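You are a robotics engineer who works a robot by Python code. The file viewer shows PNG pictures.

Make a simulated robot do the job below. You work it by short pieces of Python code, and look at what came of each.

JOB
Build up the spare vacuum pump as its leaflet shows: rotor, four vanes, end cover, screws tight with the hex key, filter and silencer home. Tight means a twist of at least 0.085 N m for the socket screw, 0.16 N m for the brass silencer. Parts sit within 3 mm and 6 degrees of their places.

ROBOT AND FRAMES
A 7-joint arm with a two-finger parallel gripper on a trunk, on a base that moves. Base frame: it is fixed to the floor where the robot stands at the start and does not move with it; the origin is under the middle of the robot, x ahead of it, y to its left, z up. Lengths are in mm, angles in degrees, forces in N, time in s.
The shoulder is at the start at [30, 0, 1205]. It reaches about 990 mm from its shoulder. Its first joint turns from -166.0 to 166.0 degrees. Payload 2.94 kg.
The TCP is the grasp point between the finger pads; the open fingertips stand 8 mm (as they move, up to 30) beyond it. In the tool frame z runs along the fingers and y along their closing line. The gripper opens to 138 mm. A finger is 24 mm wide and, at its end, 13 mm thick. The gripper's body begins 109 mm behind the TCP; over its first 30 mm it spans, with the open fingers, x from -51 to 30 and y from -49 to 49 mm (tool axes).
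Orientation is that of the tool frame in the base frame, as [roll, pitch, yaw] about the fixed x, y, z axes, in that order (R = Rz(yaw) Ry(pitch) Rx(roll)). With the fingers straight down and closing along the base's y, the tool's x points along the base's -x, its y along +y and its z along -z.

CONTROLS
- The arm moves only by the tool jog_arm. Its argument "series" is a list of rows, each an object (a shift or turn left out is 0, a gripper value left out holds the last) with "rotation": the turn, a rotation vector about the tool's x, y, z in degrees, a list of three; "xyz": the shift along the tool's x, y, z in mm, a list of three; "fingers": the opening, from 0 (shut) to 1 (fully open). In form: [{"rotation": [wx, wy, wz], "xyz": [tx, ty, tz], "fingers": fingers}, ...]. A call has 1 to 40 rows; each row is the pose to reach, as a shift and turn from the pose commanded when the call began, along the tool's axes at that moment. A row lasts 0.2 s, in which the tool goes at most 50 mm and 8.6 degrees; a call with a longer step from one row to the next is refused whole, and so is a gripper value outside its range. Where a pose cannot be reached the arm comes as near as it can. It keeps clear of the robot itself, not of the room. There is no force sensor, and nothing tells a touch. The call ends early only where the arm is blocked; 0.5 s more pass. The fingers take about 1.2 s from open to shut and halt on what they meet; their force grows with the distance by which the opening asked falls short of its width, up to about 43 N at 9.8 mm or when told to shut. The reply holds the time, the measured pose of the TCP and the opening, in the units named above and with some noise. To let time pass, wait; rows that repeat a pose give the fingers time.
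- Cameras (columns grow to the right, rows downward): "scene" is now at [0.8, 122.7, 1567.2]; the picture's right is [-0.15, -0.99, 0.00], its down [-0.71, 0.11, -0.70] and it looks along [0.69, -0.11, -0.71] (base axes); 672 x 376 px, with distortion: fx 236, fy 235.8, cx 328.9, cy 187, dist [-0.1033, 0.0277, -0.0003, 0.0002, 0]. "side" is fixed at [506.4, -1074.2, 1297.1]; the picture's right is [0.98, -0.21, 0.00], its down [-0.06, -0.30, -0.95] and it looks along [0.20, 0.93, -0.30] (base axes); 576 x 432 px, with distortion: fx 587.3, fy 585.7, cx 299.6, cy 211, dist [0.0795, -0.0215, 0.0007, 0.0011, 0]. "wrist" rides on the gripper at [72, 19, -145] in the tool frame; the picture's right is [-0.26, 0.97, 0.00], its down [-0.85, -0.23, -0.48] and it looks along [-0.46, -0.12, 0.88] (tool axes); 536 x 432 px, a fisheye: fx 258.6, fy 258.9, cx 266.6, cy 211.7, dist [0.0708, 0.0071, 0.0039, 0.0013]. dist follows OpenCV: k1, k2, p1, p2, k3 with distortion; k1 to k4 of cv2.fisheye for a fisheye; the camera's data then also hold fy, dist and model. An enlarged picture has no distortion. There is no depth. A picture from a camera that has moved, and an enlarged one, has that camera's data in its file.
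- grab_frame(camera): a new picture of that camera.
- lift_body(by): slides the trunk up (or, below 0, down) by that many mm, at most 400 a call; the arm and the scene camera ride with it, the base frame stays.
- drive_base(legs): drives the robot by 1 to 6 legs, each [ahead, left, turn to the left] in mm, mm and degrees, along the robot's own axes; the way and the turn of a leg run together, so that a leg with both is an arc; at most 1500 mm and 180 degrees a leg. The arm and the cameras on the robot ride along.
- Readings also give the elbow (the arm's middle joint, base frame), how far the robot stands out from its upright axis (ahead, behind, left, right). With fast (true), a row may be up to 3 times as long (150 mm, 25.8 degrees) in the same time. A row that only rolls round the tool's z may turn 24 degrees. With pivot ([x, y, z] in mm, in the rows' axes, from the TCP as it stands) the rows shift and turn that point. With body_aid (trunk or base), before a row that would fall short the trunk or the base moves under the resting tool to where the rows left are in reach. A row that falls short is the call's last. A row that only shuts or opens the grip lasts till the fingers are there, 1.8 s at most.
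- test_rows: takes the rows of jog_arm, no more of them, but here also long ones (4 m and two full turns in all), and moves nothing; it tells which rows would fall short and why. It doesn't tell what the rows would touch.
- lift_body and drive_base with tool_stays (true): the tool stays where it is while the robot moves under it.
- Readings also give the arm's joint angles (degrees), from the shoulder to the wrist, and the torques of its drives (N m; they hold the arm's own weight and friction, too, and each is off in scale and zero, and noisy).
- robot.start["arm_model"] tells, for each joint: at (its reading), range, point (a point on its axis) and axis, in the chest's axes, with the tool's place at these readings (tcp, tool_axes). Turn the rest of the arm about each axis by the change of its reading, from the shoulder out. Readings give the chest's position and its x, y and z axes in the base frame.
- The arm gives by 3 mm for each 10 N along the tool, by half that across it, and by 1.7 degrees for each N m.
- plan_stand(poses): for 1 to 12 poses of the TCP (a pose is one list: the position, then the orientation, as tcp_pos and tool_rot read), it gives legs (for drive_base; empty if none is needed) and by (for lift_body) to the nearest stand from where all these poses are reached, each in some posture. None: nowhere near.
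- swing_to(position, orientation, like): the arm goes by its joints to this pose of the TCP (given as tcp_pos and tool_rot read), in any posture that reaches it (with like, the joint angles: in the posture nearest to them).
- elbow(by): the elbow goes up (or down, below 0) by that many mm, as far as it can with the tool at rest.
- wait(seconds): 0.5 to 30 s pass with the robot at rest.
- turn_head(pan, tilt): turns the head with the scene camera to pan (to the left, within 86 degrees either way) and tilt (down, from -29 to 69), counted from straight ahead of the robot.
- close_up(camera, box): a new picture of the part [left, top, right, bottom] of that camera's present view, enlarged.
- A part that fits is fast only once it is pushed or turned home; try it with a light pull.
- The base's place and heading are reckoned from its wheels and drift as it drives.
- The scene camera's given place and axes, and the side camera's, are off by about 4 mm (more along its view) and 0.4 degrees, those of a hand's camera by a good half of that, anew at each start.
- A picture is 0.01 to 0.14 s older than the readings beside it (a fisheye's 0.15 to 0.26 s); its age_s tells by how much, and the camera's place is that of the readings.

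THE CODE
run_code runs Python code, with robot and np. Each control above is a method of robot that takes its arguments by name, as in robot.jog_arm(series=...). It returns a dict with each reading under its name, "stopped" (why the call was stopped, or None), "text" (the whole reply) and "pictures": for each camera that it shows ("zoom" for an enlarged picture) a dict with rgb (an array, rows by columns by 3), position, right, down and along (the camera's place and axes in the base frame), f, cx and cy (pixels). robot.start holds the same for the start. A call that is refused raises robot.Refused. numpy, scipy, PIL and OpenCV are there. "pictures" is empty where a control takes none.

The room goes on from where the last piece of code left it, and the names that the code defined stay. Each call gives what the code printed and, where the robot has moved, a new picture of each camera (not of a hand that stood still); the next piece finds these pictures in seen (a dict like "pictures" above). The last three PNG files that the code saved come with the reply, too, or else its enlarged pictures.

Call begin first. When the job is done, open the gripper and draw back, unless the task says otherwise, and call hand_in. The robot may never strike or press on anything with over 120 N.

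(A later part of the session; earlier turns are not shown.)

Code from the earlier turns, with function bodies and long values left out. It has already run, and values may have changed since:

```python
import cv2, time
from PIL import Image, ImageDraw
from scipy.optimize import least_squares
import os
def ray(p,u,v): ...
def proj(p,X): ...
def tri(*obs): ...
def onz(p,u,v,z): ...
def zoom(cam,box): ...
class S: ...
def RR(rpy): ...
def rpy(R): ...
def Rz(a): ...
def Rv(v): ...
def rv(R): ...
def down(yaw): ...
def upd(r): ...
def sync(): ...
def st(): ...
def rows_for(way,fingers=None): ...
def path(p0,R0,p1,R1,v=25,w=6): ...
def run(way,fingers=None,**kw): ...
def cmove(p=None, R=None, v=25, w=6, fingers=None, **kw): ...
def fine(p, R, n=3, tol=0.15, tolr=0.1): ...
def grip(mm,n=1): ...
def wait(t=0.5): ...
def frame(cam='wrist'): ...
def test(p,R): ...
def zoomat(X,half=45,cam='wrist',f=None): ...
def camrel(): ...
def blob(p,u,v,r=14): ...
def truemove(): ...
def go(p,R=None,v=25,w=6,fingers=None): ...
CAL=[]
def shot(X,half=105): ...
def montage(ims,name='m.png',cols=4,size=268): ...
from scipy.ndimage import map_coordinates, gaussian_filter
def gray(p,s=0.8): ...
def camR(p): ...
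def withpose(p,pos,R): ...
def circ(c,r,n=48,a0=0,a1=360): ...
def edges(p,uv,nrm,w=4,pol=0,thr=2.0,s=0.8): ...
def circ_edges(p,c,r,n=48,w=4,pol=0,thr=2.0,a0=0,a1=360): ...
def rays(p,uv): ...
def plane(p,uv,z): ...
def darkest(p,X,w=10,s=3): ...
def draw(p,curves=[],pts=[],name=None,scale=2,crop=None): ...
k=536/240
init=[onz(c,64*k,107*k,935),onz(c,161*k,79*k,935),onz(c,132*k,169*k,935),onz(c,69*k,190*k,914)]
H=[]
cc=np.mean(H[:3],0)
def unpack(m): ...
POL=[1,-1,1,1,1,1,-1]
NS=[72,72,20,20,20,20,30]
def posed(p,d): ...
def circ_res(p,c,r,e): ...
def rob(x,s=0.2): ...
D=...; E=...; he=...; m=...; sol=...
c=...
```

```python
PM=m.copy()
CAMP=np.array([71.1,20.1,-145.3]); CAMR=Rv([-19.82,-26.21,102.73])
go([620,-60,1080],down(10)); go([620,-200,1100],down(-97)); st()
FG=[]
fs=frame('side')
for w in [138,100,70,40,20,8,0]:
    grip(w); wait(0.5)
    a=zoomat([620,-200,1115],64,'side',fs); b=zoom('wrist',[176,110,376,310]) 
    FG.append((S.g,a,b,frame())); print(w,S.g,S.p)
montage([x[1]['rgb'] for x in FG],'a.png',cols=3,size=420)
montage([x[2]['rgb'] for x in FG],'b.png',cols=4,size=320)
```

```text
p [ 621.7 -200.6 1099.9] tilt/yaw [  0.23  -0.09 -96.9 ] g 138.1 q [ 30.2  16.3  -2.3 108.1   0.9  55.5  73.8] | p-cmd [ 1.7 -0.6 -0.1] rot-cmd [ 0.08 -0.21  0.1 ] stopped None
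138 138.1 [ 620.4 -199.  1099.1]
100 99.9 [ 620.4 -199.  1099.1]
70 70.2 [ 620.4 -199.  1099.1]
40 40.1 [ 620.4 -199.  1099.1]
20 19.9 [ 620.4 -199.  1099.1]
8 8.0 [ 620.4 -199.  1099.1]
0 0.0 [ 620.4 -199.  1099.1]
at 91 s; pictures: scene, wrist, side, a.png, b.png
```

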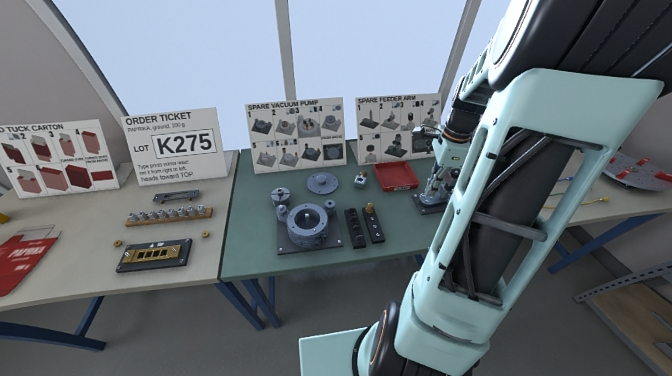

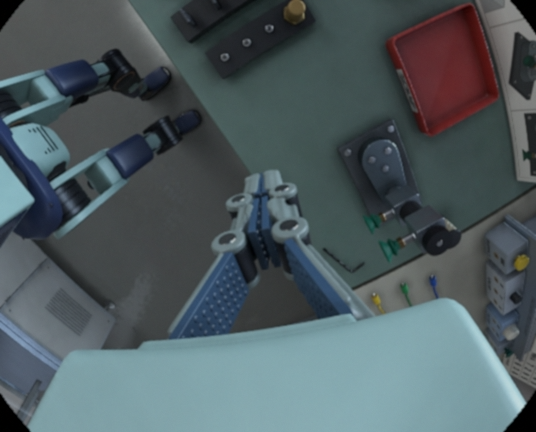

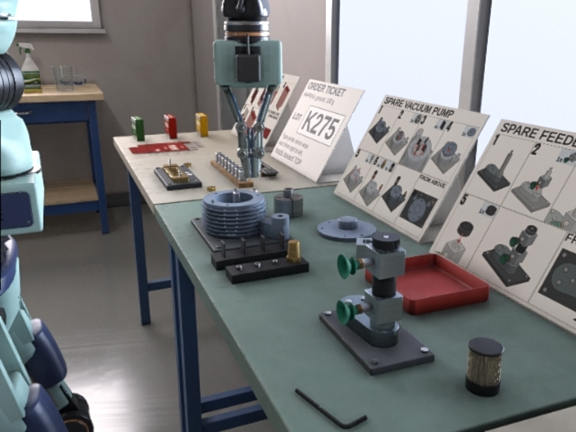

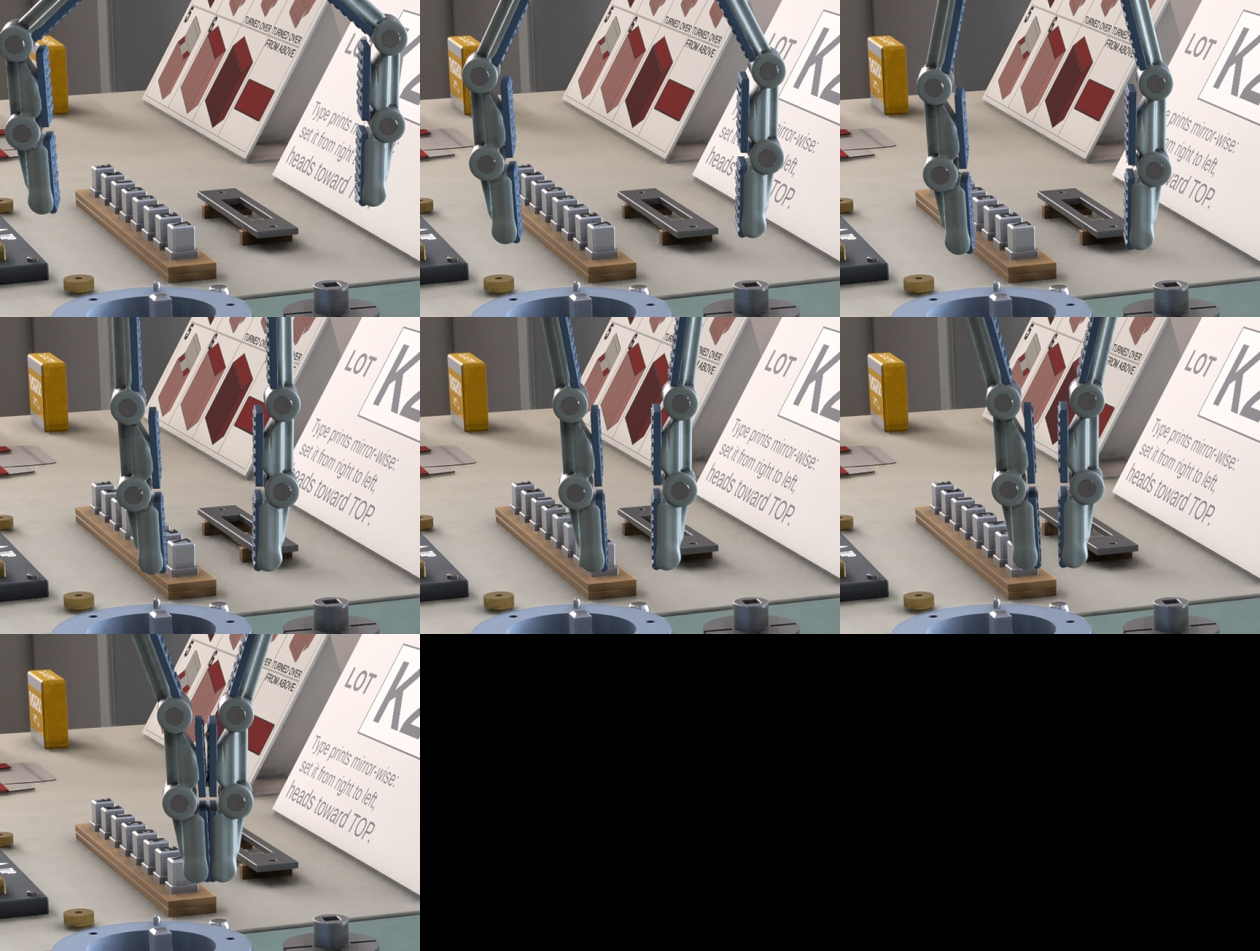

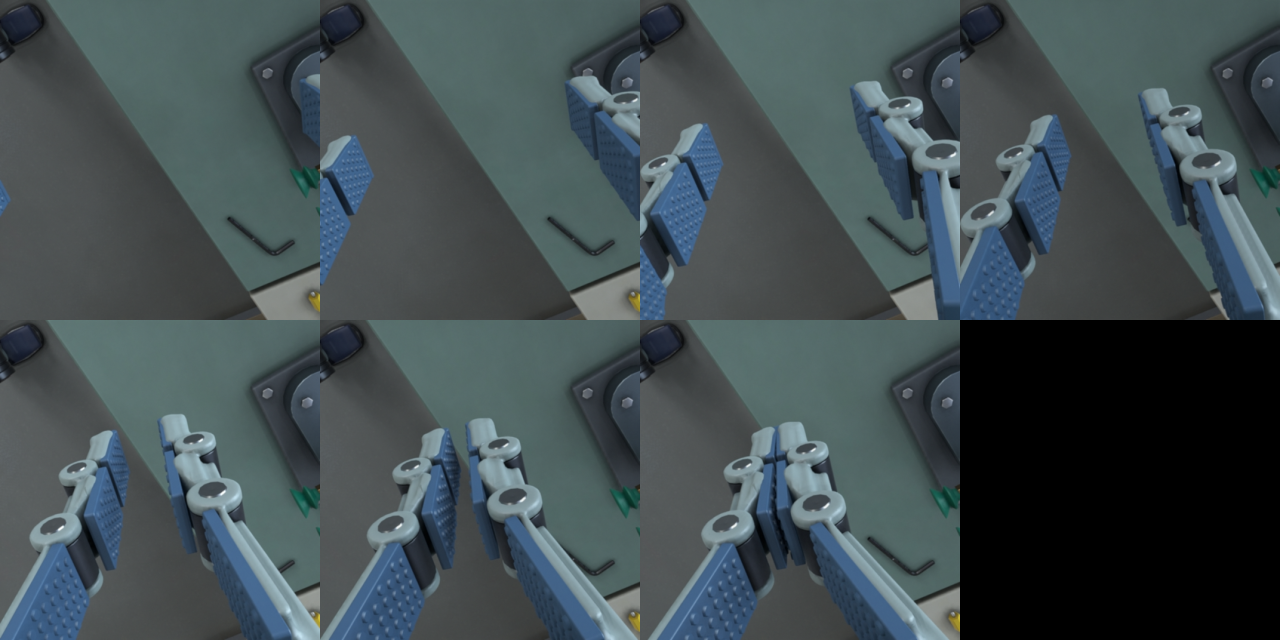

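```python
def tipz(w): return 30.3-(62-np.sqrt(62**2-(w/2-21)**2))
HE=he.copy()
def intool(p): return withpose(p,CAMP,CAMR)
ims=[]
for w in [40,20]:
    grip(w); wait(0.5); z=zoom('wrist',[222,148,312,238]); t=intool(z); T=tipz(w)
    ims.append(draw(t,[np.array([[12,s*w/2,T],[-12,s*w/2,T],[-12,s*w/2,T-38],[12,s*w/2,T-38]]) for s in (1,-1)]+[np.array([[12,s*(w/2+13),T],[12,s*w/2,T],[12,s*w/2,T-20],[12,s*(w/2+13),T-20]]) for s in (1,-1)],name='g%d.png'%w))
```

```text
at 94 s; pictures: scene, wrist, side, g40.png, g20.png
```

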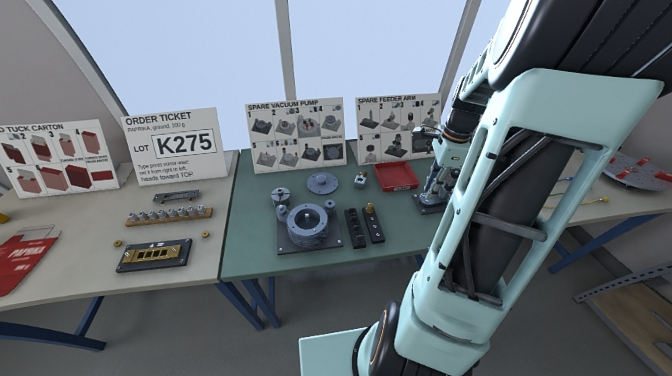

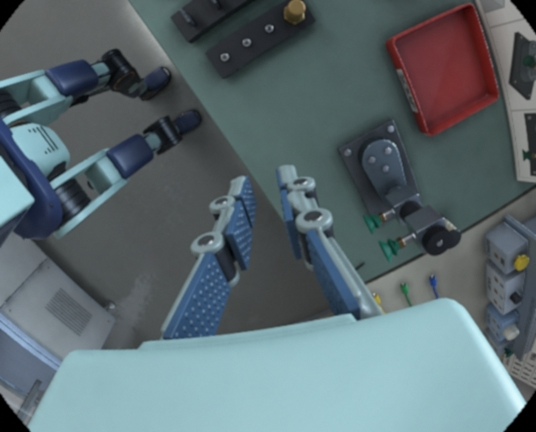

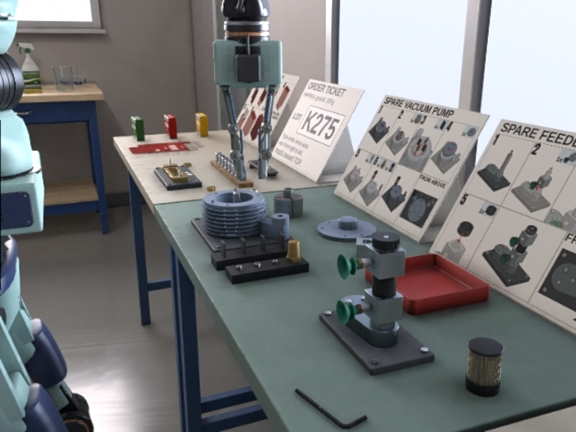

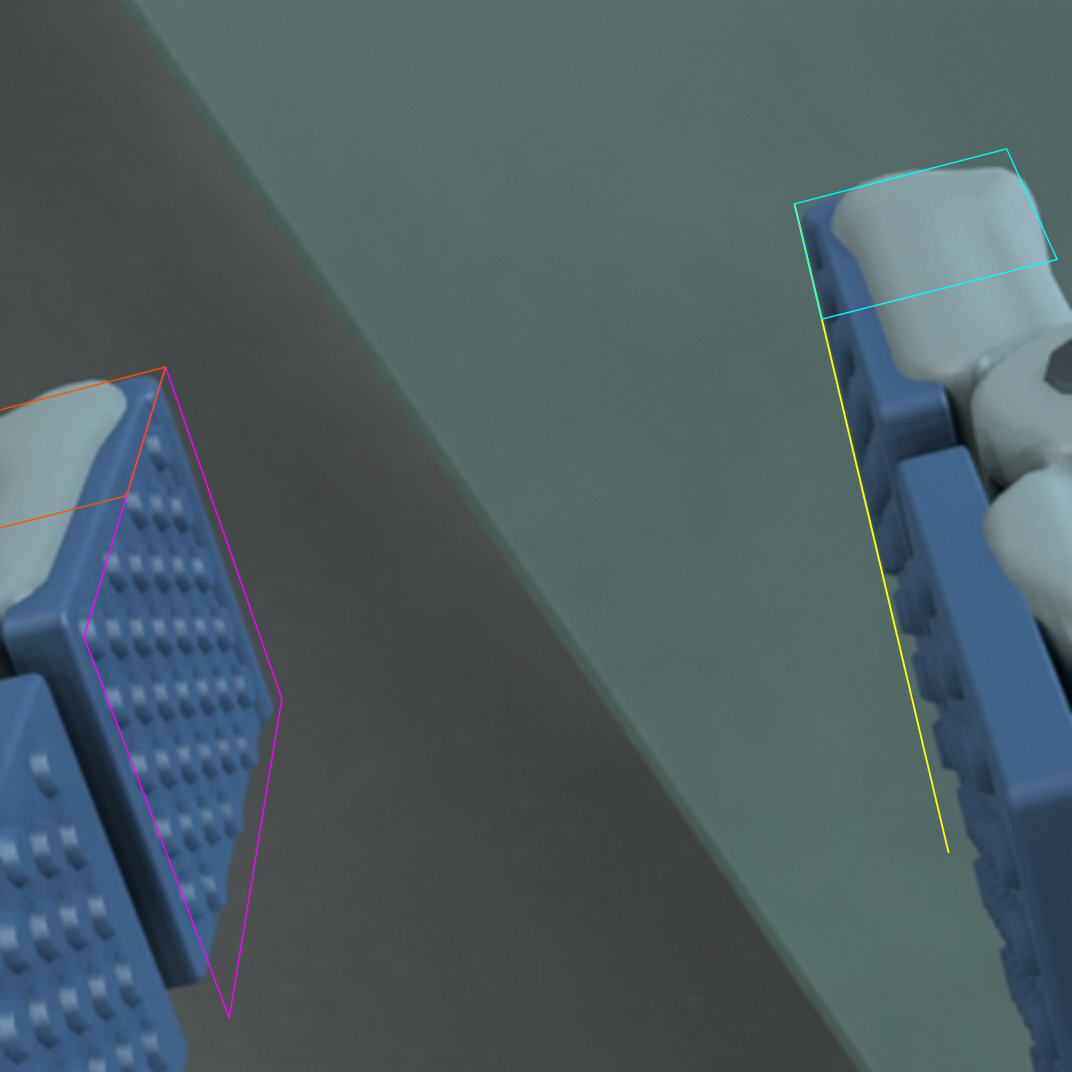

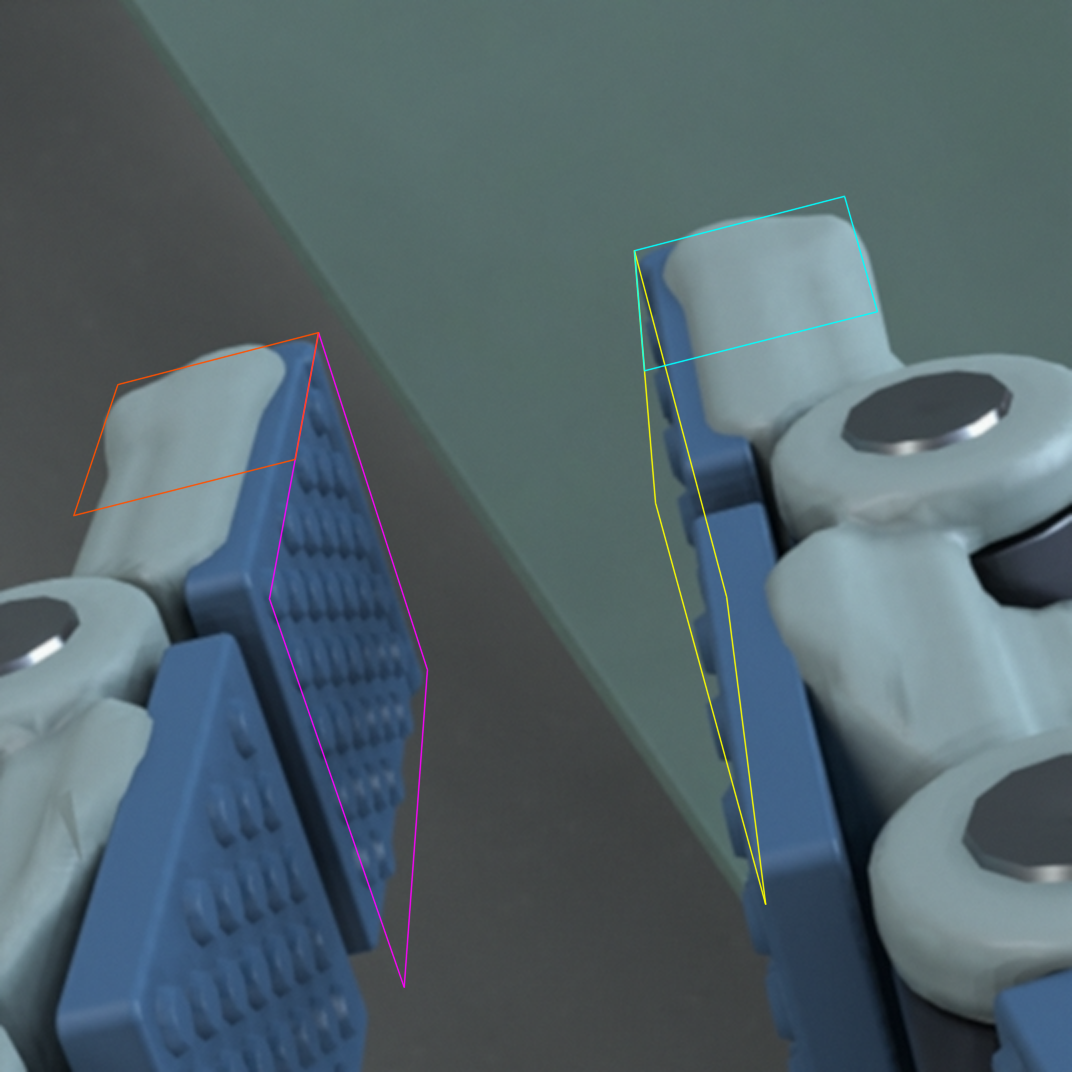

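```python
LM=[(np.array(c),r,pol,n) for (c,r),pol,n in zip(unpack(PM),POL,NS)]
PC=np.array(PM[:3]); COFF=np.array([0.7,0.5,0.0])   # true - commanded, base frame
def prior_pose(f):
    Rt=S.cR
    p1=np.array(f['position'])+Rt@HE[:3]; R1=Rv(Rt@HE[3:])@camR(f)
    p2=S.p+Rt@CAMP
    return 0.62*p1+0.38*p2,R1
def pnp(pics,lms,ws=(6,3,2),sp=0.5,sr=0.07,verbose=False):
    d=np.zeros(6)
    for w in ws:
        E=[]
        for p in pics:
            q=posed(p,d); k=max(1,p['f']/600)
            for c,r,pol,n in lms:
                if np.dot(c-q['position'],q['along'])<30: continue
                e=circ_edges(q,c,r,n,int(round(w*k)),pol,3)
                if len(e)>=5: E.append((p,c,r,e,k))
        if not E: return d,0,9
        def res(d):
            out=[d[:3]/sp,d[3:]/sr]
            Q={id(p):posed(p,d) for p in pics}
            for p,c,r,e,k in E: out.append(rob(circ_res(Q[id(p)],c,r,e)/k,0.25 if w<4 else 0.8))
            return np.concatenate(out)
        sol=least_squares(res,d,x_scale=[1,1,1,.2,.2,.2],max_nfev=30); d=sol.x
    return d,len(sol.fun)-6,np.median(np.abs(sol.fun[6:]))
class V: pass
def look(targets=(),lmz=None,lms=None,w=0.5,quiet=False):
    """zooms at targets [(X,half)], pose refined on landmarks"""
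    if w: wait(w)
    f=frame(); pos,R=prior_pose(f); f=withpose(f,pos,R)
    lmz=LMZ if lmz is None else lmz; lms=LM if lms is None else lms
    L=[withpose(zoomat(X,h,f=f),pos,R) for X,h in lmz]
    Z=[withpose(zoomat(X,h,f=f),pos,R) for X,h in targets]
    d,n,med=pnp(L,lms) if L else (np.zeros(6),0,0)
    v=V(); v.f=posed(f,d); v.L=[posed(p,d) for p in L]; v.Z=[posed(p,d) for p in Z]
    v.R=camR(v.f)@CAMR.T; v.p=v.f['position']-v.R@CAMP; v.cp=S.cp.copy(); v.cR=S.cR.copy(); v.g=S.g; v.n=n; v.med=med
    if not quiet: print('look n',n,'med %.2f'%med,'d',d,'true tcp',v.p,'true-cmd',v.p-S.cp,rv(v.R@S.cR.T))
    return v
LMZ=[(PC+np.array([15,-12,0]),110)]
grip(138)
go([640,0,1080],down(10)); 
RV=[]
for p,yaw in [([760,255,1010],10),([750,260,1010],-50),([750,250,1010],70)]:
    go(np.array(p)+[0,0,30],down(yaw),w=8); go(p); RV.append(look([([772,280,905],55),([815,140,870],70)])); st()
montage([v.Z[0]['rgb'] for v in RV]+[v.Z[1]['rgb'] for v in RV],'a.png',cols=3,size=500)
```

```text
look n 212 med 0.33 d [ 0.98  1.06  0.26  0.04 -0.04 -0.03] true tcp [ 763.15  253.87 1010.01] true-cmd [ 3.15 -1.13  0.01] [ 0.04  0.02 -0.08]
p [ 762.2  253.3 1009.8] tilt/yaw [-0.11  0.09  9.9 ] g 138.1 q [ -6.   50.9  21.2  68.3 -18.3  64.   28. ] | p-cmd [ 2.2 -1.7 -0.2] rot-cmd [-0.12  0.08 -0.1 ] stopped None
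look n 163 med 0.47 d [ 1.2   0.3   0.47 -0.03  0.05  0.08] true tcp [ 751.6   260.96 1010.14] true-cmd [1.6  0.96 0.14] [ 0.07 -0.19 -0.05]
p [ 749.9  260.7 1009.5] tilt/yaw [  0.05  -0.14 -50.1 ] g 138.1 q [-13.5  48.2   9.2  70.8  -7.9  61.4  83.4] | p-cmd [-0.1  0.7 -0.5] rot-cmd [-0.01 -0.14 -0.1 ] stopped None
look n 113 med 0.45 d [ 0.83  0.2  -0.91  0.03 -0.13  0.  ] true tcp [ 752.37  249.5  1007.97] true-cmd [ 2.37 -0.5  -2.03] [ 0.23 -0.02 -0.1 ]
p [ 751.   249.5 1008.7] tilt/yaw [ 0.21 -0.11 69.9 ] g 138.1 q [  1.5  52.   34.2  72.1 -29.2  64.4 -25.3] | p-cmd [ 1.  -0.5 -1.3] rot-cmd [ 0.22  0.03 -0.1 ] stopped None
at 112 s; pictures: scene, wrist, side, a.png
```

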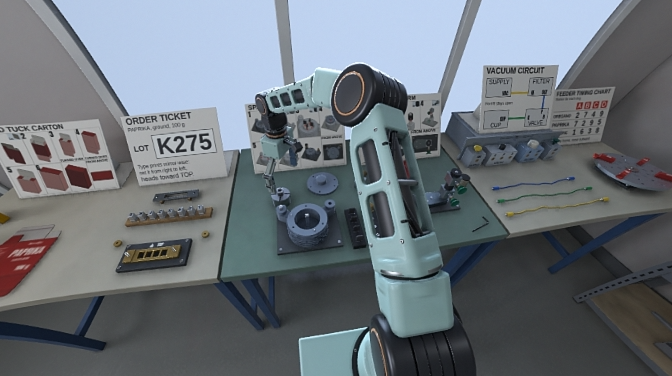

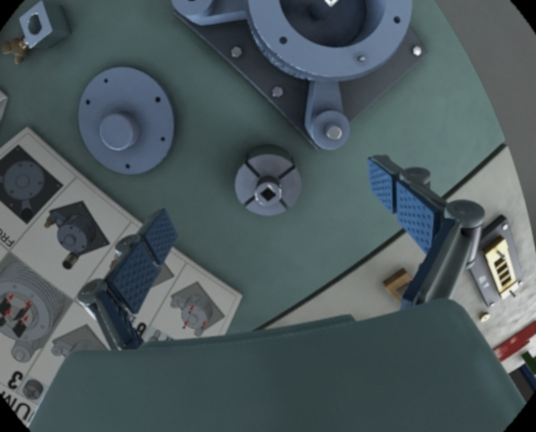

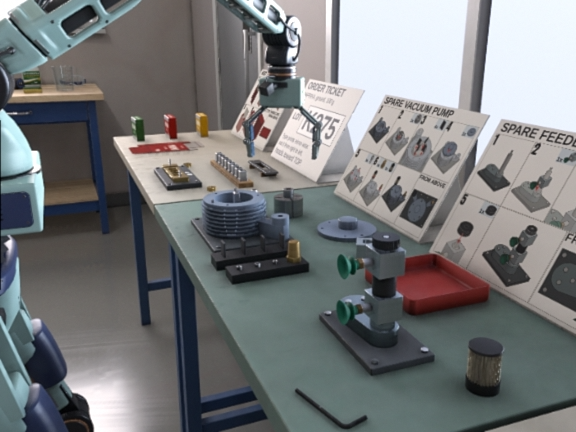

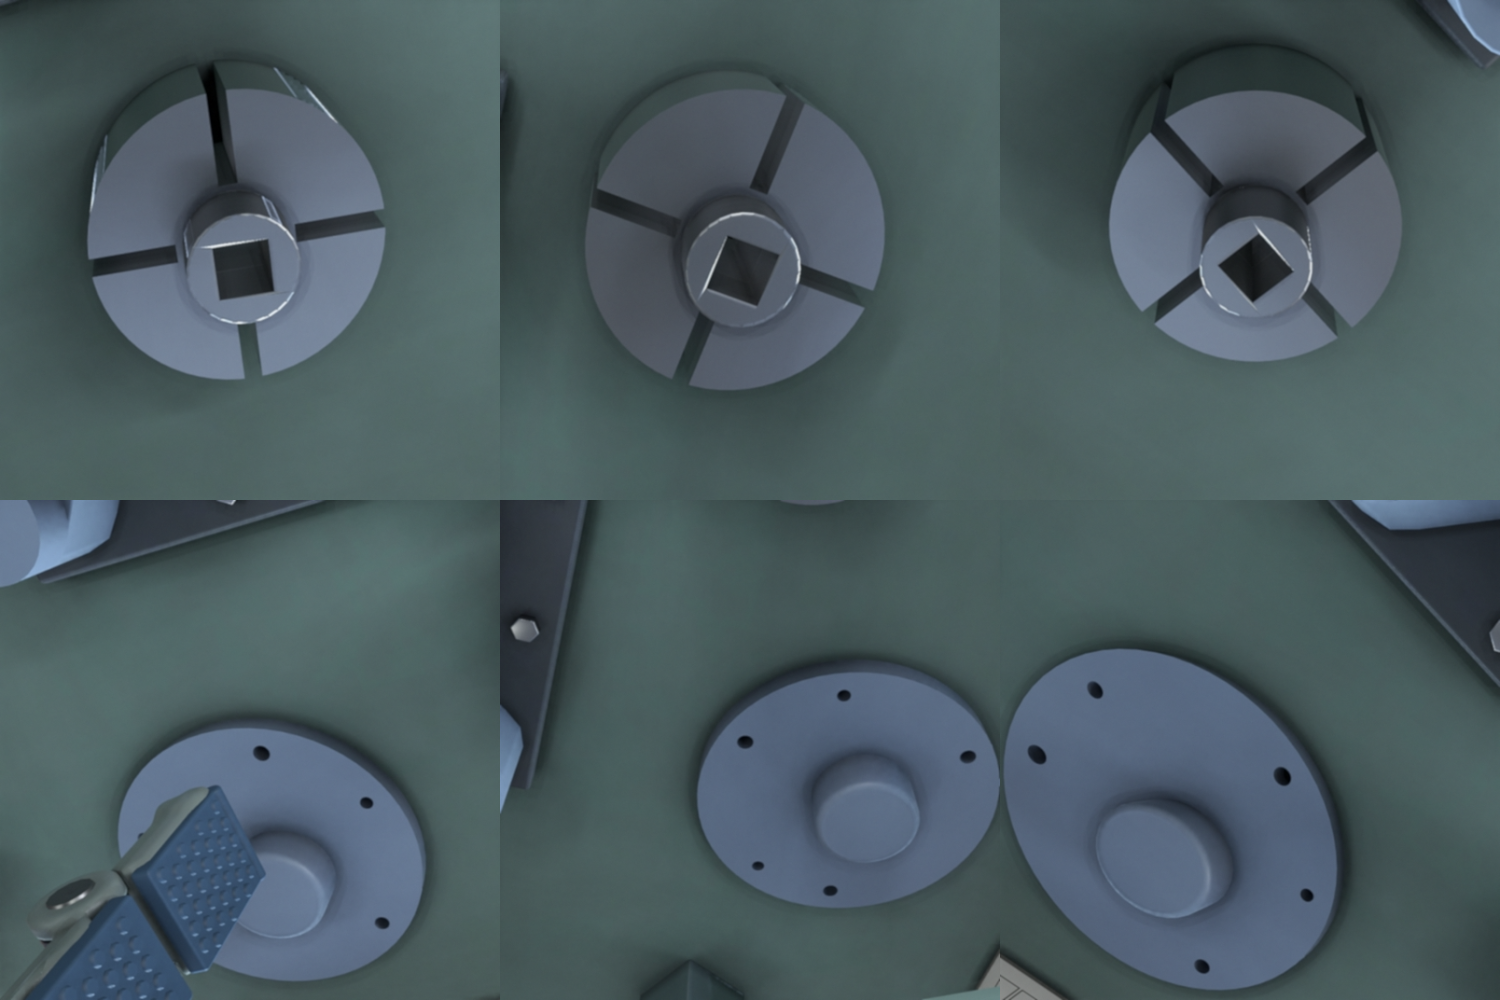

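```python
def seg(a,b,n=10,pol=0,m=0.1):
    a=np.array(a,float);b=np.array(b,float);t=np.linspace(m,1-m,n)[:,None]
    P=a+(b-a)*t; return P,P+(b-a)/np.linalg.norm(b-a)*0.1,np.full(n,pol)
def arc(c,r,n=40,pol=0,a0=0,a1=360):
    return circ(c,r,n,a0,a1),circ(c,r,n,a0+0.5,a1+0.5),np.full(n,pol)
def cat(L): return [np.concatenate([l[i] for l in L]) for i in range(3)]
def xf(L,R,t): return [(a@R.T+t,b@R.T+t,c) for a,b,c in L]
def fit(model,x0,pics,ws=(8,4,2,2),free=None,sig=None,thr=2.0,verbose=True,s=0.8):
    # pol=+1: brighter to the right of the direction of travel as seen from above (outside of a ccw circle)
    x=np.array(x0,float); free=list(range(len(x))) if free is None else list(free); x00=x.copy()
    for w in ws:
        OB=[]
        for p in pics:
            P,Q,pol=cat(model(x,p)); uv=proj(p,P); tg=proj(p,Q)-uv; nr=np.stack([-tg[:,1],tg[:,0]],1); nr/=np.linalg.norm(nr,axis=1)[:,None]+1e-12
            e=np.zeros_like(uv); ok=np.zeros(len(uv),bool)
            for k in (-1,0,1):
                i=pol==k
                if i.any(): e[i],ok[i]=edges(p,uv[i],nr[i],w,k,thr,s)
            OB.append((p,e,nr,ok))
        def res(y):
            xx=x.copy(); xx[free]=y; out=[]
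            for p,e,nr,ok in OB:
                uv=proj(p,cat(model(xx,p))[0]); out.append(rob(((uv-e)*nr).sum(1)[ok],max(0.4,w/5)))
            if sig is not None: out.append((y-x00[free])/np.array(sig))
            return np.concatenate(out)
        sol=least_squares(res,x[free],max_nfev=30); x[free]=sol.x
    if verbose: print('fit',x,'n',sum(o[3].sum() for o in OB),'/',sum(len(o[3]) for o in OB),'med %.2f'%np.median(np.abs(sol.fun)))
    fit.OB=OB
    return x
def show(model,x,p,name=None,scale=2,crop=None):
    im=cv2.resize(p['rgb'],None,fx=scale,fy=scale,interpolation=cv2.INTER_CUBIC)
    for u,v in proj(p,cat(model(x,p))[0]):
        if abs(u)<5000 and abs(v)<5000: cv2.circle(im,(int(round(((u+.5)*scale-.5)*16)),int(round(((v+.5)*scale-.5)*16))),int(12*scale),(255,255,0),-1,cv2.LINE_AA,4)
    if crop is not None: im=im[int(crop[1]*scale):int(crop[3]*scale),int(crop[0]*scale):int(crop[2]*scale)]
    if name: Image.fromarray(im).save(name)
    return im
k=536/500; A,B,C=[v.Z[0] for v in RV]
t=lambda a,b,c: tri((A,a[0]*k,a[1]*k),(B,(b[0]-500)*k,b[1]*k),(C,(c[0]-1000)*k,c[1]*k))
s=[t((215,89),(594,198),(1371,145)),t((384,217),(795,99),(1345,332)),t((254,377),(870,299),(1150,318)),t((90,268),(680,381),(1157,124))]
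hub=t((244,269),(743,271),(1256,267)); print(s,hub)
def rotor(x,p=None):
    cx,cy,z,a,r,sw,hh,hr,sq=x; L=[]
    for j in range(4):
        l=[arc([0,0,0],r,14,-1,6,88),seg([20,-sw/2,0],[r,-sw/2,0],8,1),seg([r,sw/2,0],[20,sw/2,0],8,1),seg([sq/2,-sq/2,hh],[sq/2,sq/2,hh],6,1,0.15),arc([0,0,hh],hr,8,-1,0,90)]
        L+=xf(l,Rz(a+90*j),np.array([cx,cy,z]))
    return L
c=np.mean([q[0] for q in s],0); d=s[2][0]-s[0][0]
RO=fit(rotor,[*c,np.degrees(np.arctan2(d[1],d[0])),np.linalg.norm(d)/2,4.5,hub[0][2]-c[2],13,12.5],[A,B,C])
montage([show(rotor,RO,p) for p in (A,B,C)],'a.png',cols=3,size=520)
```

```text
[(array([736.14, 277.89, 893.  ]), array([0.47, 0.37, 0.13])), (array([769.1 , 317.02, 892.67]), array([0.11, 0.13, 0.2 ])), (array([808.11, 284.22, 893.33]), array([0.1 , 0.46, 0.56])), (array([775.39, 244.74, 891.89]), array([0.27, 0.17, 0.39]))] (array([772.34, 281.03, 912.34]), array([0.25, 0.34, 0.4 ]))
fit [772.32 280.93 892.69   4.83  36.29   4.54  20.19  13.13  12.58] n 518 / 528 med 0.85
at 112 s; pictures: a.png
```

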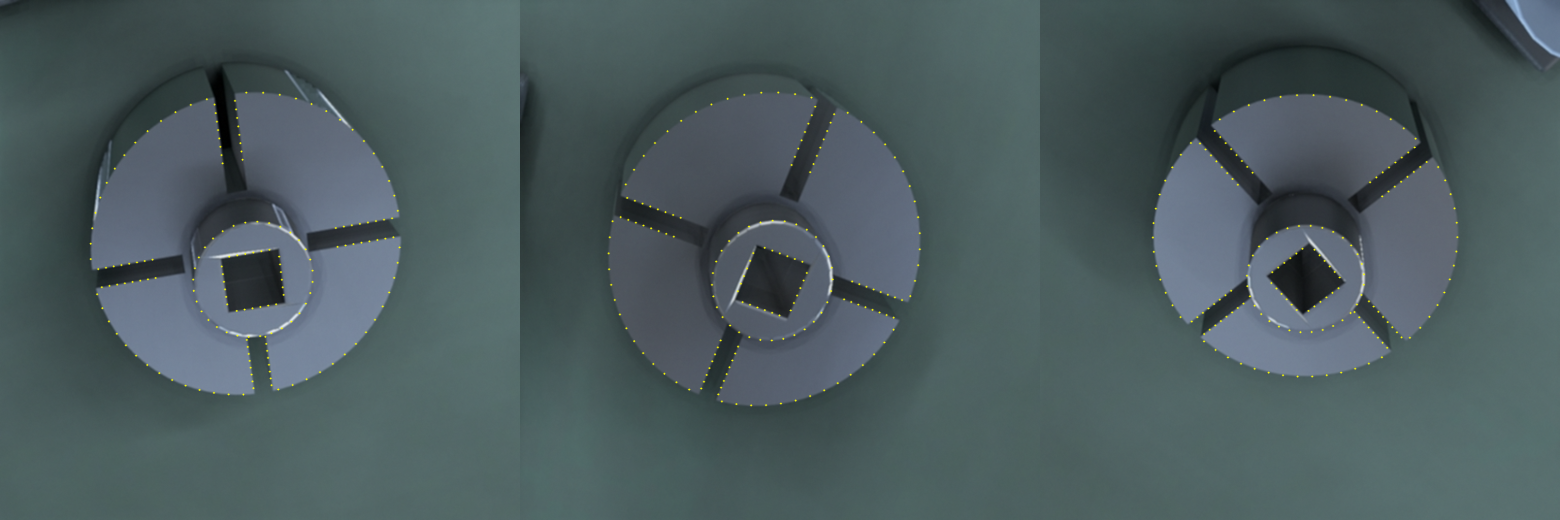

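```python
CP=[posed(c,D[i]) for i,c in enumerate(CAL)]
k=0.5
go([750,250,1040]); SV=[]
for p,yaw in [([660,163,1000],10),([636,140,1000],-70),([636,180,1000],95)]:
    go(np.array(p)+[0,0,30],down(yaw),w=8); go(p); SV.append(look([([633,162,940],45),([690,255,925],45),([715.7,87,908],45)]))
montage([v.Z[j]['rgb'] for j in range(3) for v in SV],'a.png',cols=3,size=500)
```

```text
look n 234 med 0.33 d [-0.55 -0.43 -0.36  0.02 -0.03 -0.03] true tcp [ 659.51  162.61 1000.86] true-cmd [-0.49 -0.39  0.86] [ 0.23 -0.3  -0.06]
look n 224 med 0.40 d [ 0.1   0.62  0.13  0.07 -0.    0.02] true tcp [ 636.94  140.49 1000.63] true-cmd [0.94 0.49 0.63] [ 0.33 -0.13  0.31]
look n 237 med 0.36 d [ 0.22 -0.28  0.21  0.02  0.02 -0.02] true tcp [636.19 178.74 998.45] true-cmd [ 0.19 -1.26 -1.55] [-0.   -0.14 -0.1 ]
at 125 s; pictures: scene, wrist, side, a.png
```

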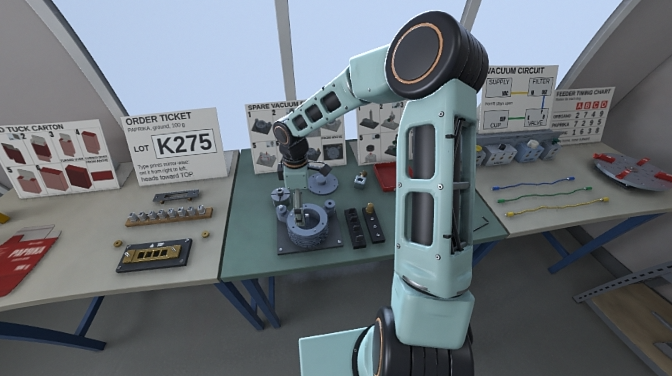

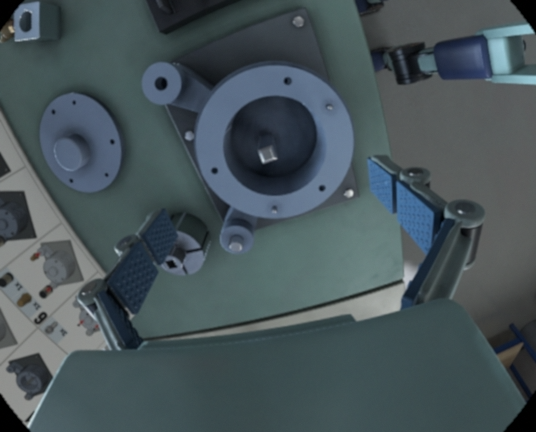

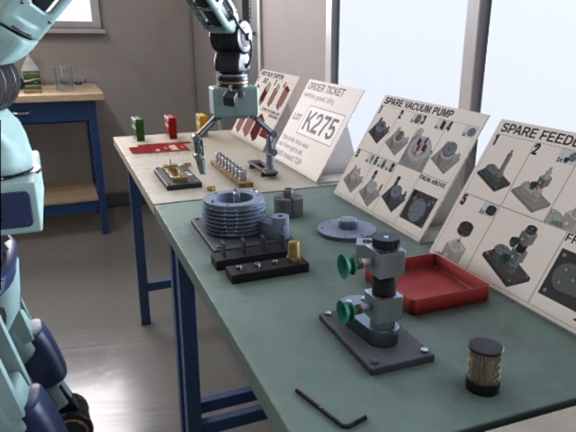

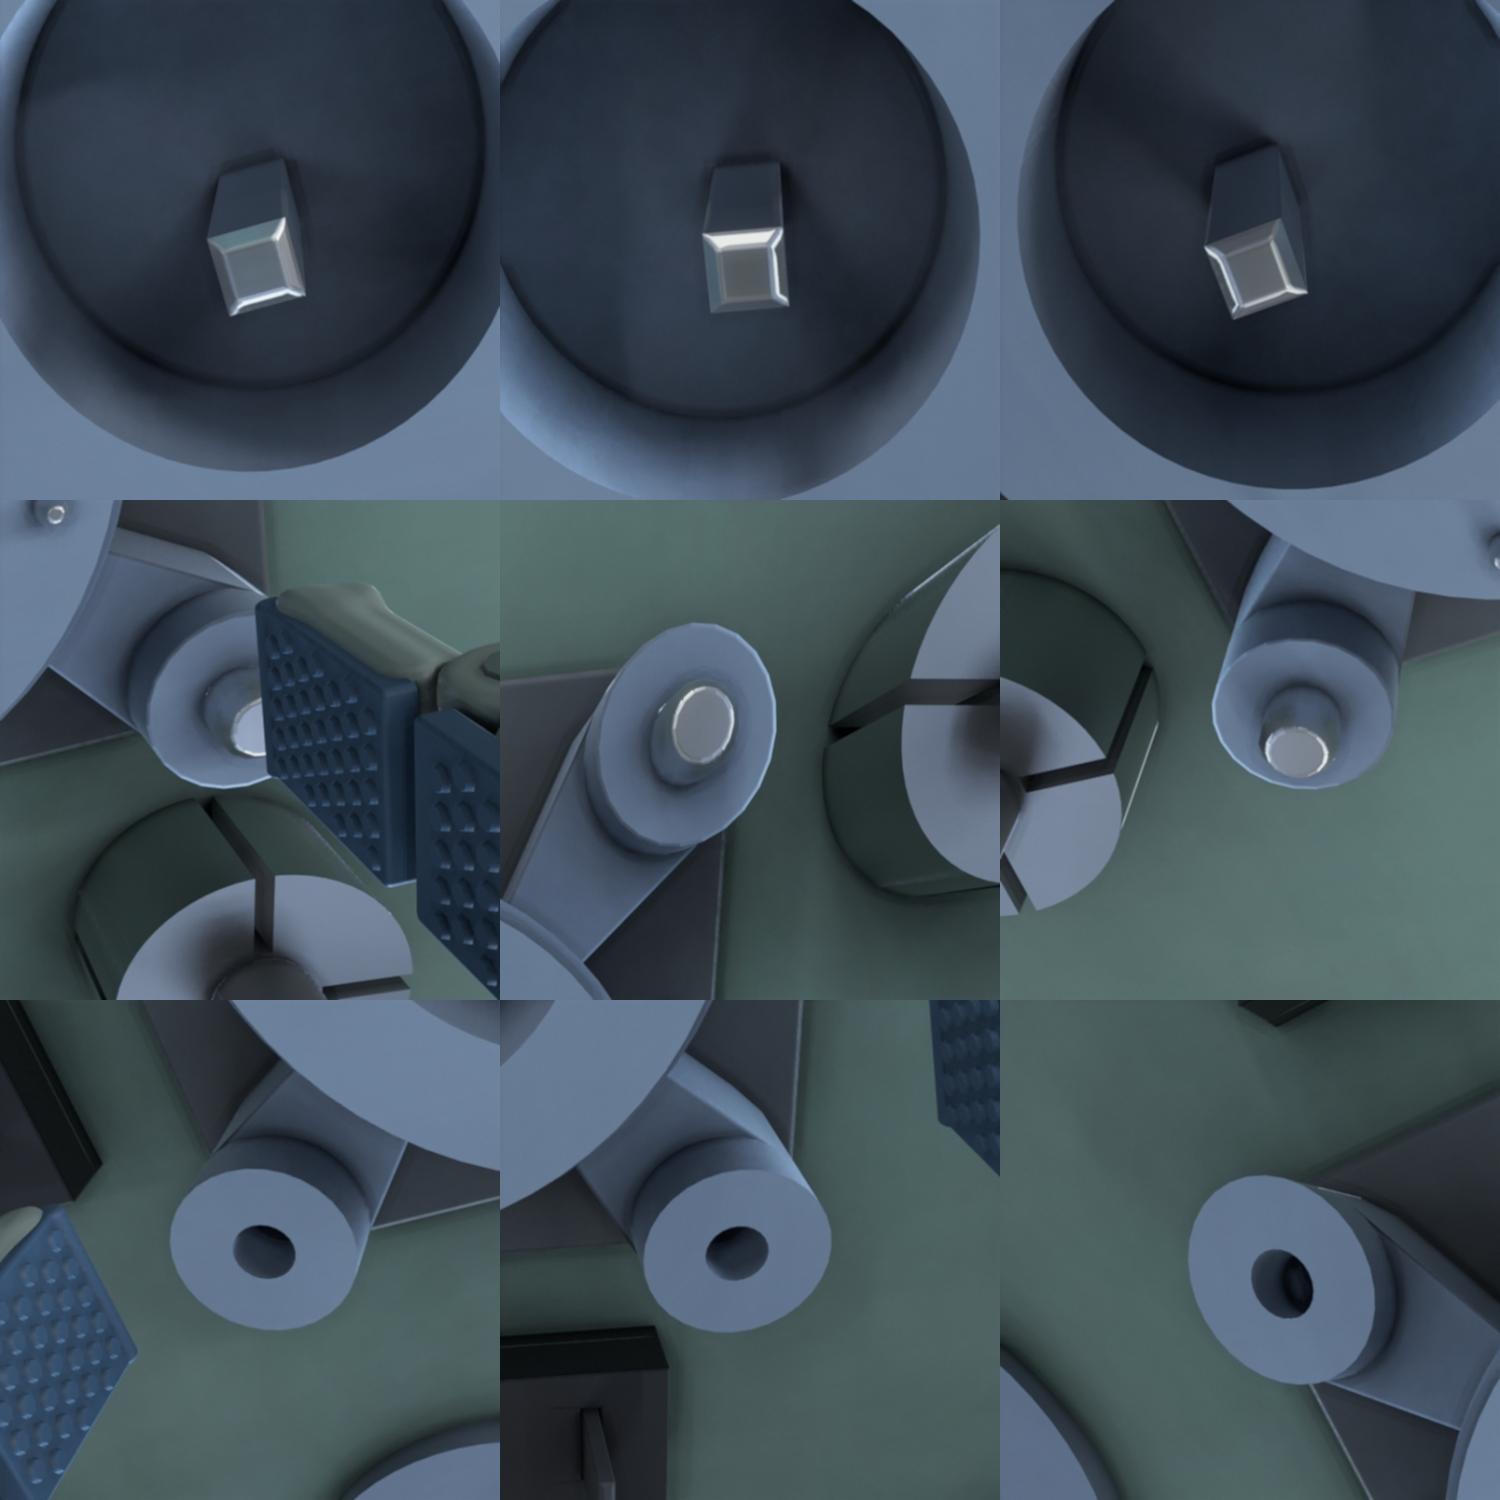

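```python
k=536/500; A,B,C=[v.Z[0] for v in SV]
t=lambda a,b,c: tri((A,a[0]*k,a[1]*k),(B,(b[0]-500)*k,b[1]*k),(C,(c[0]-1000)*k,c[1]*k))
s=[t((208,238),(710,313),(1281,218)),t((286,217),(703,233),(1308,294)),t((306,296),(783,227),(1234,320)),t((230,317),(789,306),(1204,246))]
for q in s: print(q)
s=np.array([q[0] for q in s]); SH=s.mean(0); print(SH,[ (np.linalg.norm(s[i]-s[i-1]),np.degrees(np.arctan2(*(s[i]-s[i-1])[1::-1]))%90) for i in range(4)])
print('top',t((259,272),(747,274),(1255,276)))
print('floor',tri((A,284*k,159*k),(B,214*k,167*k)),tri((A,221*k,176*k),(C,277*k,143*k)))
A,B,C=[v.Z[1] for v in SV]
print('spigot top',tri((B,203*k,225*k),(C,297*k,251*k)))
print('table',tri((A,210*k,298*k),(B,332*k,232*k)))
print('rotor low',[onz(B,335*k,232*k,z) for z in (844,848)],[onz(A,208*k,300*k,z) for z in (844,848)])
sp=tri((B,203*k,225*k),(C,297*k,251*k))[0]
IN=fit(lambda x,p:[arc(x[:3],x[3],40,0)],[sp[0],sp[1],908.2,19],[B,C])
print(np.linalg.norm(IN[:2]-PC[:2]),np.linalg.norm(PM[12:14]-PC[:2]))
montage([show(lambda x,p:[arc(x[:3],x[3],40,0),arc(sp,7)],IN,p) for p in (B,C)],'a.png',cols=2,size=520)
```

```text
(array([627.43, 155.52, 943.98]), array([0.17, 0.13, 0.07]))
(array([625.46, 167.47, 943.98]), array([0.09, 0.17, 0.15]))
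(array([637.26, 169.45, 944.22]), array([0.14, 0.16, 0.23]))
(array([639.44, 157.58, 943.97]), array([0.13, 0.03, 0.13]))
[632.4  162.51 944.04] [(np.float64(12.183959643409192), np.float64(9.732536148519216)), (np.float64(12.111018877248302), np.float64(9.385933064439584)), (np.float64(11.964977416354765), np.float64(9.498282079155809)), (np.float64(12.065407068550474), np.float64(10.43633593193745))]
top (array([632.57, 162.66, 946.49]), array([0.21, 0.15, 0.07]))
floor (array([625.51, 167.63, 891.78]), array([0.04, 0.04])) (array([627.57, 155.52, 889.4 ]), array([0.3, 0.3]))
spigot top (array([685.2 , 261.94, 920.23]), array([0.27, 0.27]))
table (array([737.28, 279.39, 848.18]), array([0.51, 0.51]))
rotor low [array([739.97, 280.03, 844.  ]), array([738.52, 279.15, 848.  ])] [array([739.58, 280.8 , 844.  ]), array([737.53, 279.32, 848.  ])]
fit [685.46 262.08 907.77  18.85] n 69 / 80 med 1.02
117.06671409562267 116.44459207241577
at 125 s; pictures: a.png
```

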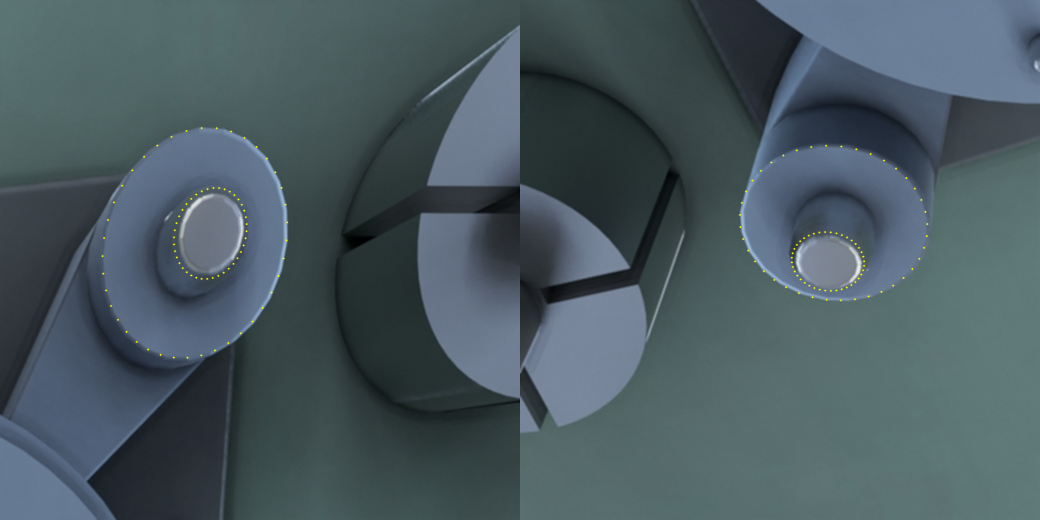

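```python
SHA=9.76
LM.append((np.array([IN[0],IN[1],IN[2]]),IN[3],0,24))
def servo(p,R,n=5,tol=0.3,tolr=0.25,tolz=None,gain=1.0,targets=(),**kw):
    p=np.array(p,float); tolz=tolz or max(tol,0.6)
    for i in range(n+1):
        v=look(targets,quiet=True,**kw); e=p-v.p; er=rv(R@v.R.T)
        print(' servo',i,'e',e,'er',er,'n',v.n,'med %.2f'%v.med,'cmd-tgt',S.cp-p)
        if (np.linalg.norm(e[:2])<tol and abs(e[2])<tolz and np.linalg.norm(er)<tolr) or i==n: break
        if np.linalg.norm(e)>6: print('big error'); break
        cmove(S.cp+gain*e,Rv(gain*er)@S.cR)
    return v
go([636,180,1030]); go([772,281,1010],down(4.83),w=8); grip(52)
go([772.3-1.5,280.9,950]); 
v=servo([RO[0],RO[1],950],down(4.83),targets=[([772,281,900],70)])
x=fit(rotor,RO,v.Z,free=[0,1,2,3]); show(rotor,x,v.Z[0],'a.png'); st()
```

```text
servo 0 e [0.12 0.5  0.56] er [ 0.09 -0.05 -0.09] n 221 med 0.32 cmd-tgt [-1.52 -0.03  0.  ]
 servo 1 e [ 0.21 -0.59  0.53] er [ 0.08 -0.05 -0.1 ] n 222 med 0.30 cmd-tgt [-1.4   0.47  0.56]
 servo 2 e [ 0.31 -0.41 -0.41] er [ 0.09 -0.06 -0.1 ] n 220 med 0.31 cmd-tgt [-1.18 -0.12  1.09]
 servo 3 e [-1.    0.55 -0.65] er [-0.45 -0.04  0.44] n 221 med 0.33 cmd-tgt [-0.87 -0.53  0.67]
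 servo 4 e [ 0.26 -0.61  0.39] er [ 0.09  0.47 -0.11] n 222 med 0.27 cmd-tgt [-1.87  0.03  0.02]
 servo 5 e [ 0.22 -0.58  0.42] er [ 0.05 -0.04 -0.09] n 220 med 0.28 cmd-tgt [-1.61 -0.58  0.41]
fit [768.78 282.07 900.79   4.73  36.29   4.54  20.19  13.13  12.58] n 9 / 176 med 0.69
p [770.9 281.7 950.2] tilt/yaw [-0.1 -0.   4.9] g 51.6 q [ -9.8  59.1  19.1  62.5 -18.8  61.3  34.2] | p-cmd [ 0.18  1.35 -0.21] rot-cmd [-0.   -0.29  0.02] stopped None
at 137 s; pictures: scene, wrist, side, a.png
```

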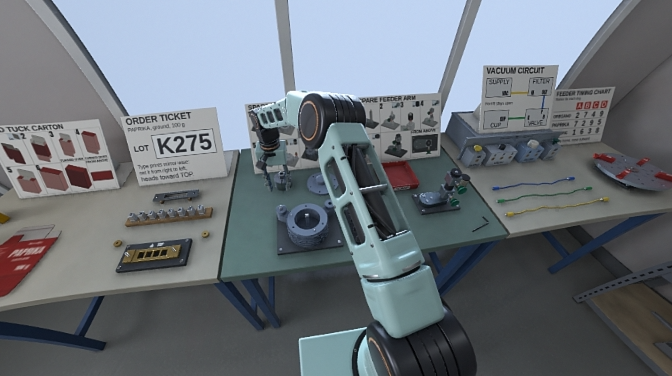

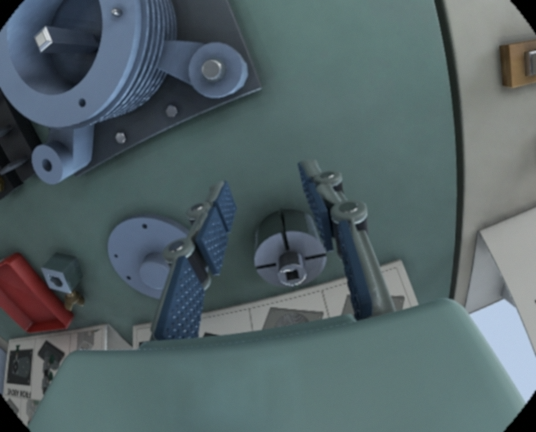

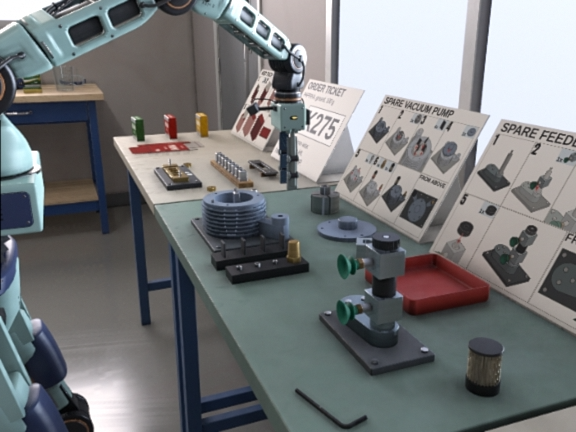

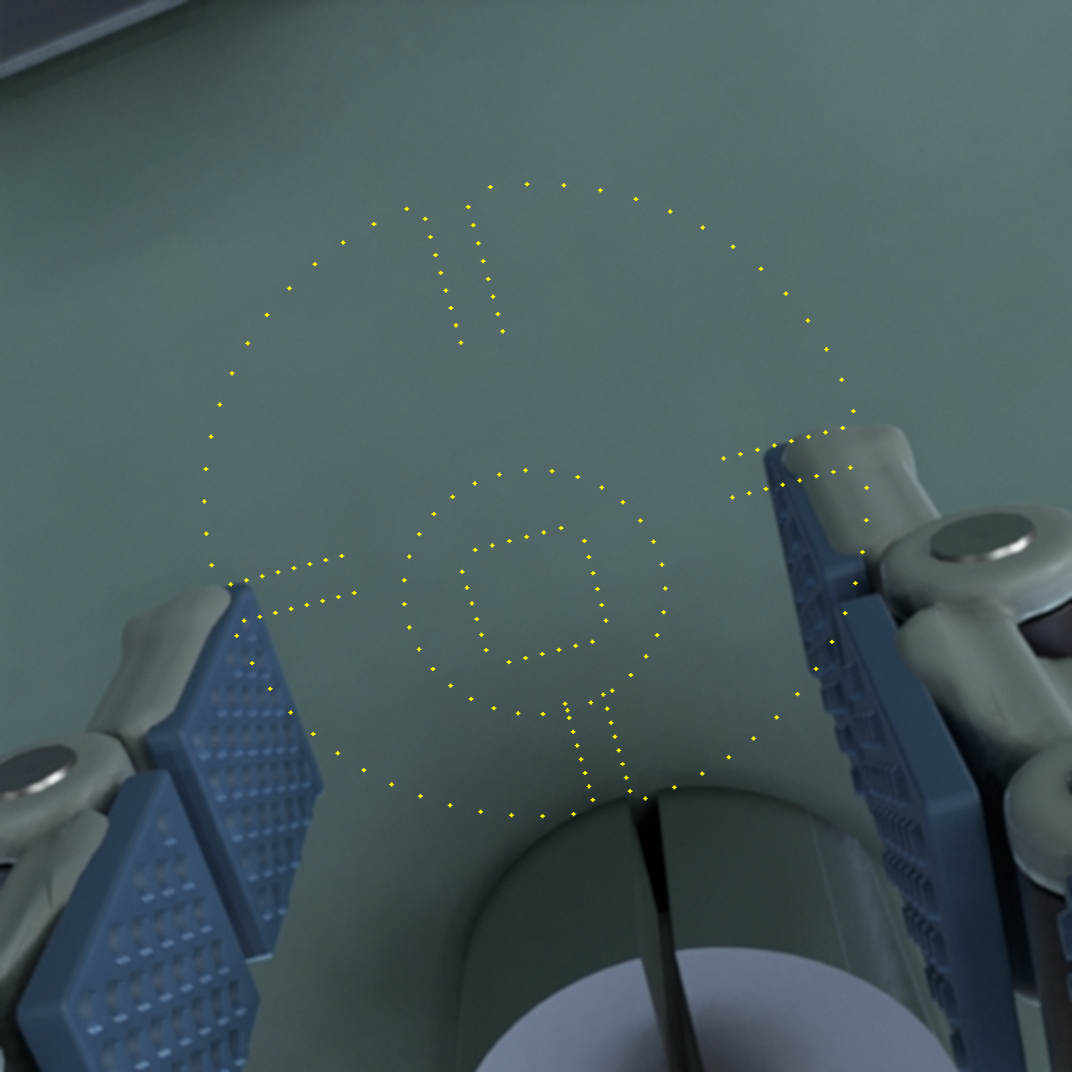

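```python
fl=sorted(os.listdir('pics')); print(fl[-26:])
w=[f for f in fl[-26:] if 'wrist' in f]
montage([np.array(Image.open('pics/'+f).convert('RGB')) for f in w],'a.png',cols=3,size=420)
z=zoom('side',[260,150,400,255]); Image.fromarray(z['rgb']).save('b.png')
```

```text
['332_zoom.json', '332_zoom.png', '335_wrist.json', '335_wrist.png', '336_zoom.json', '336_zoom.png', '337_zoom.json', '337_zoom.png', '340_wrist.json', '340_wrist.png', '341_zoom.json', '341_zoom.png', '342_zoom.json', '342_zoom.png', '345_wrist.json', '345_wrist.png', '346_zoom.json', '346_zoom.png', '347_zoom.json', '347_zoom.png', '348_scene.json', '348_scene.png', '348_side.json', '348_side.png', '348_wrist.json', '348_wrist.png']
Traceback (most recent call last):
  File "code24", line 4, in <module>
    montage([np.array(Image.open('pics/'+f).convert('RGB')) for f in w],'a.png',cols=3,size=420)
                      ~~~~~~~~~~^^^^^^^^^^^
PIL.UnidentifiedImageError: cannot identify image file 'pics/335_wrist.json'
at 137 s; pictures: none, as the robot has not moved
```

```python
w=[f for f in fl if 'wrist.png' in f][-11:]; print(w)
montage([np.array(Image.open('pics/'+f).convert('RGB')) for f in w],'a.png',cols=4,size=380)
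z=zoom('side',[260,150,400,255]); Image.fromarray(z['rgb']).save('b.png')
```

```text
['293_wrist.png', '301_wrist.png', '309_wrist.png', '314_wrist.png', '320_wrist.png', '325_wrist.png', '330_wrist.png', '335_wrist.png', '340_wrist.png', '345_wrist.png', '348_wrist.png']
at 137 s; pictures: a.png, b.png
```

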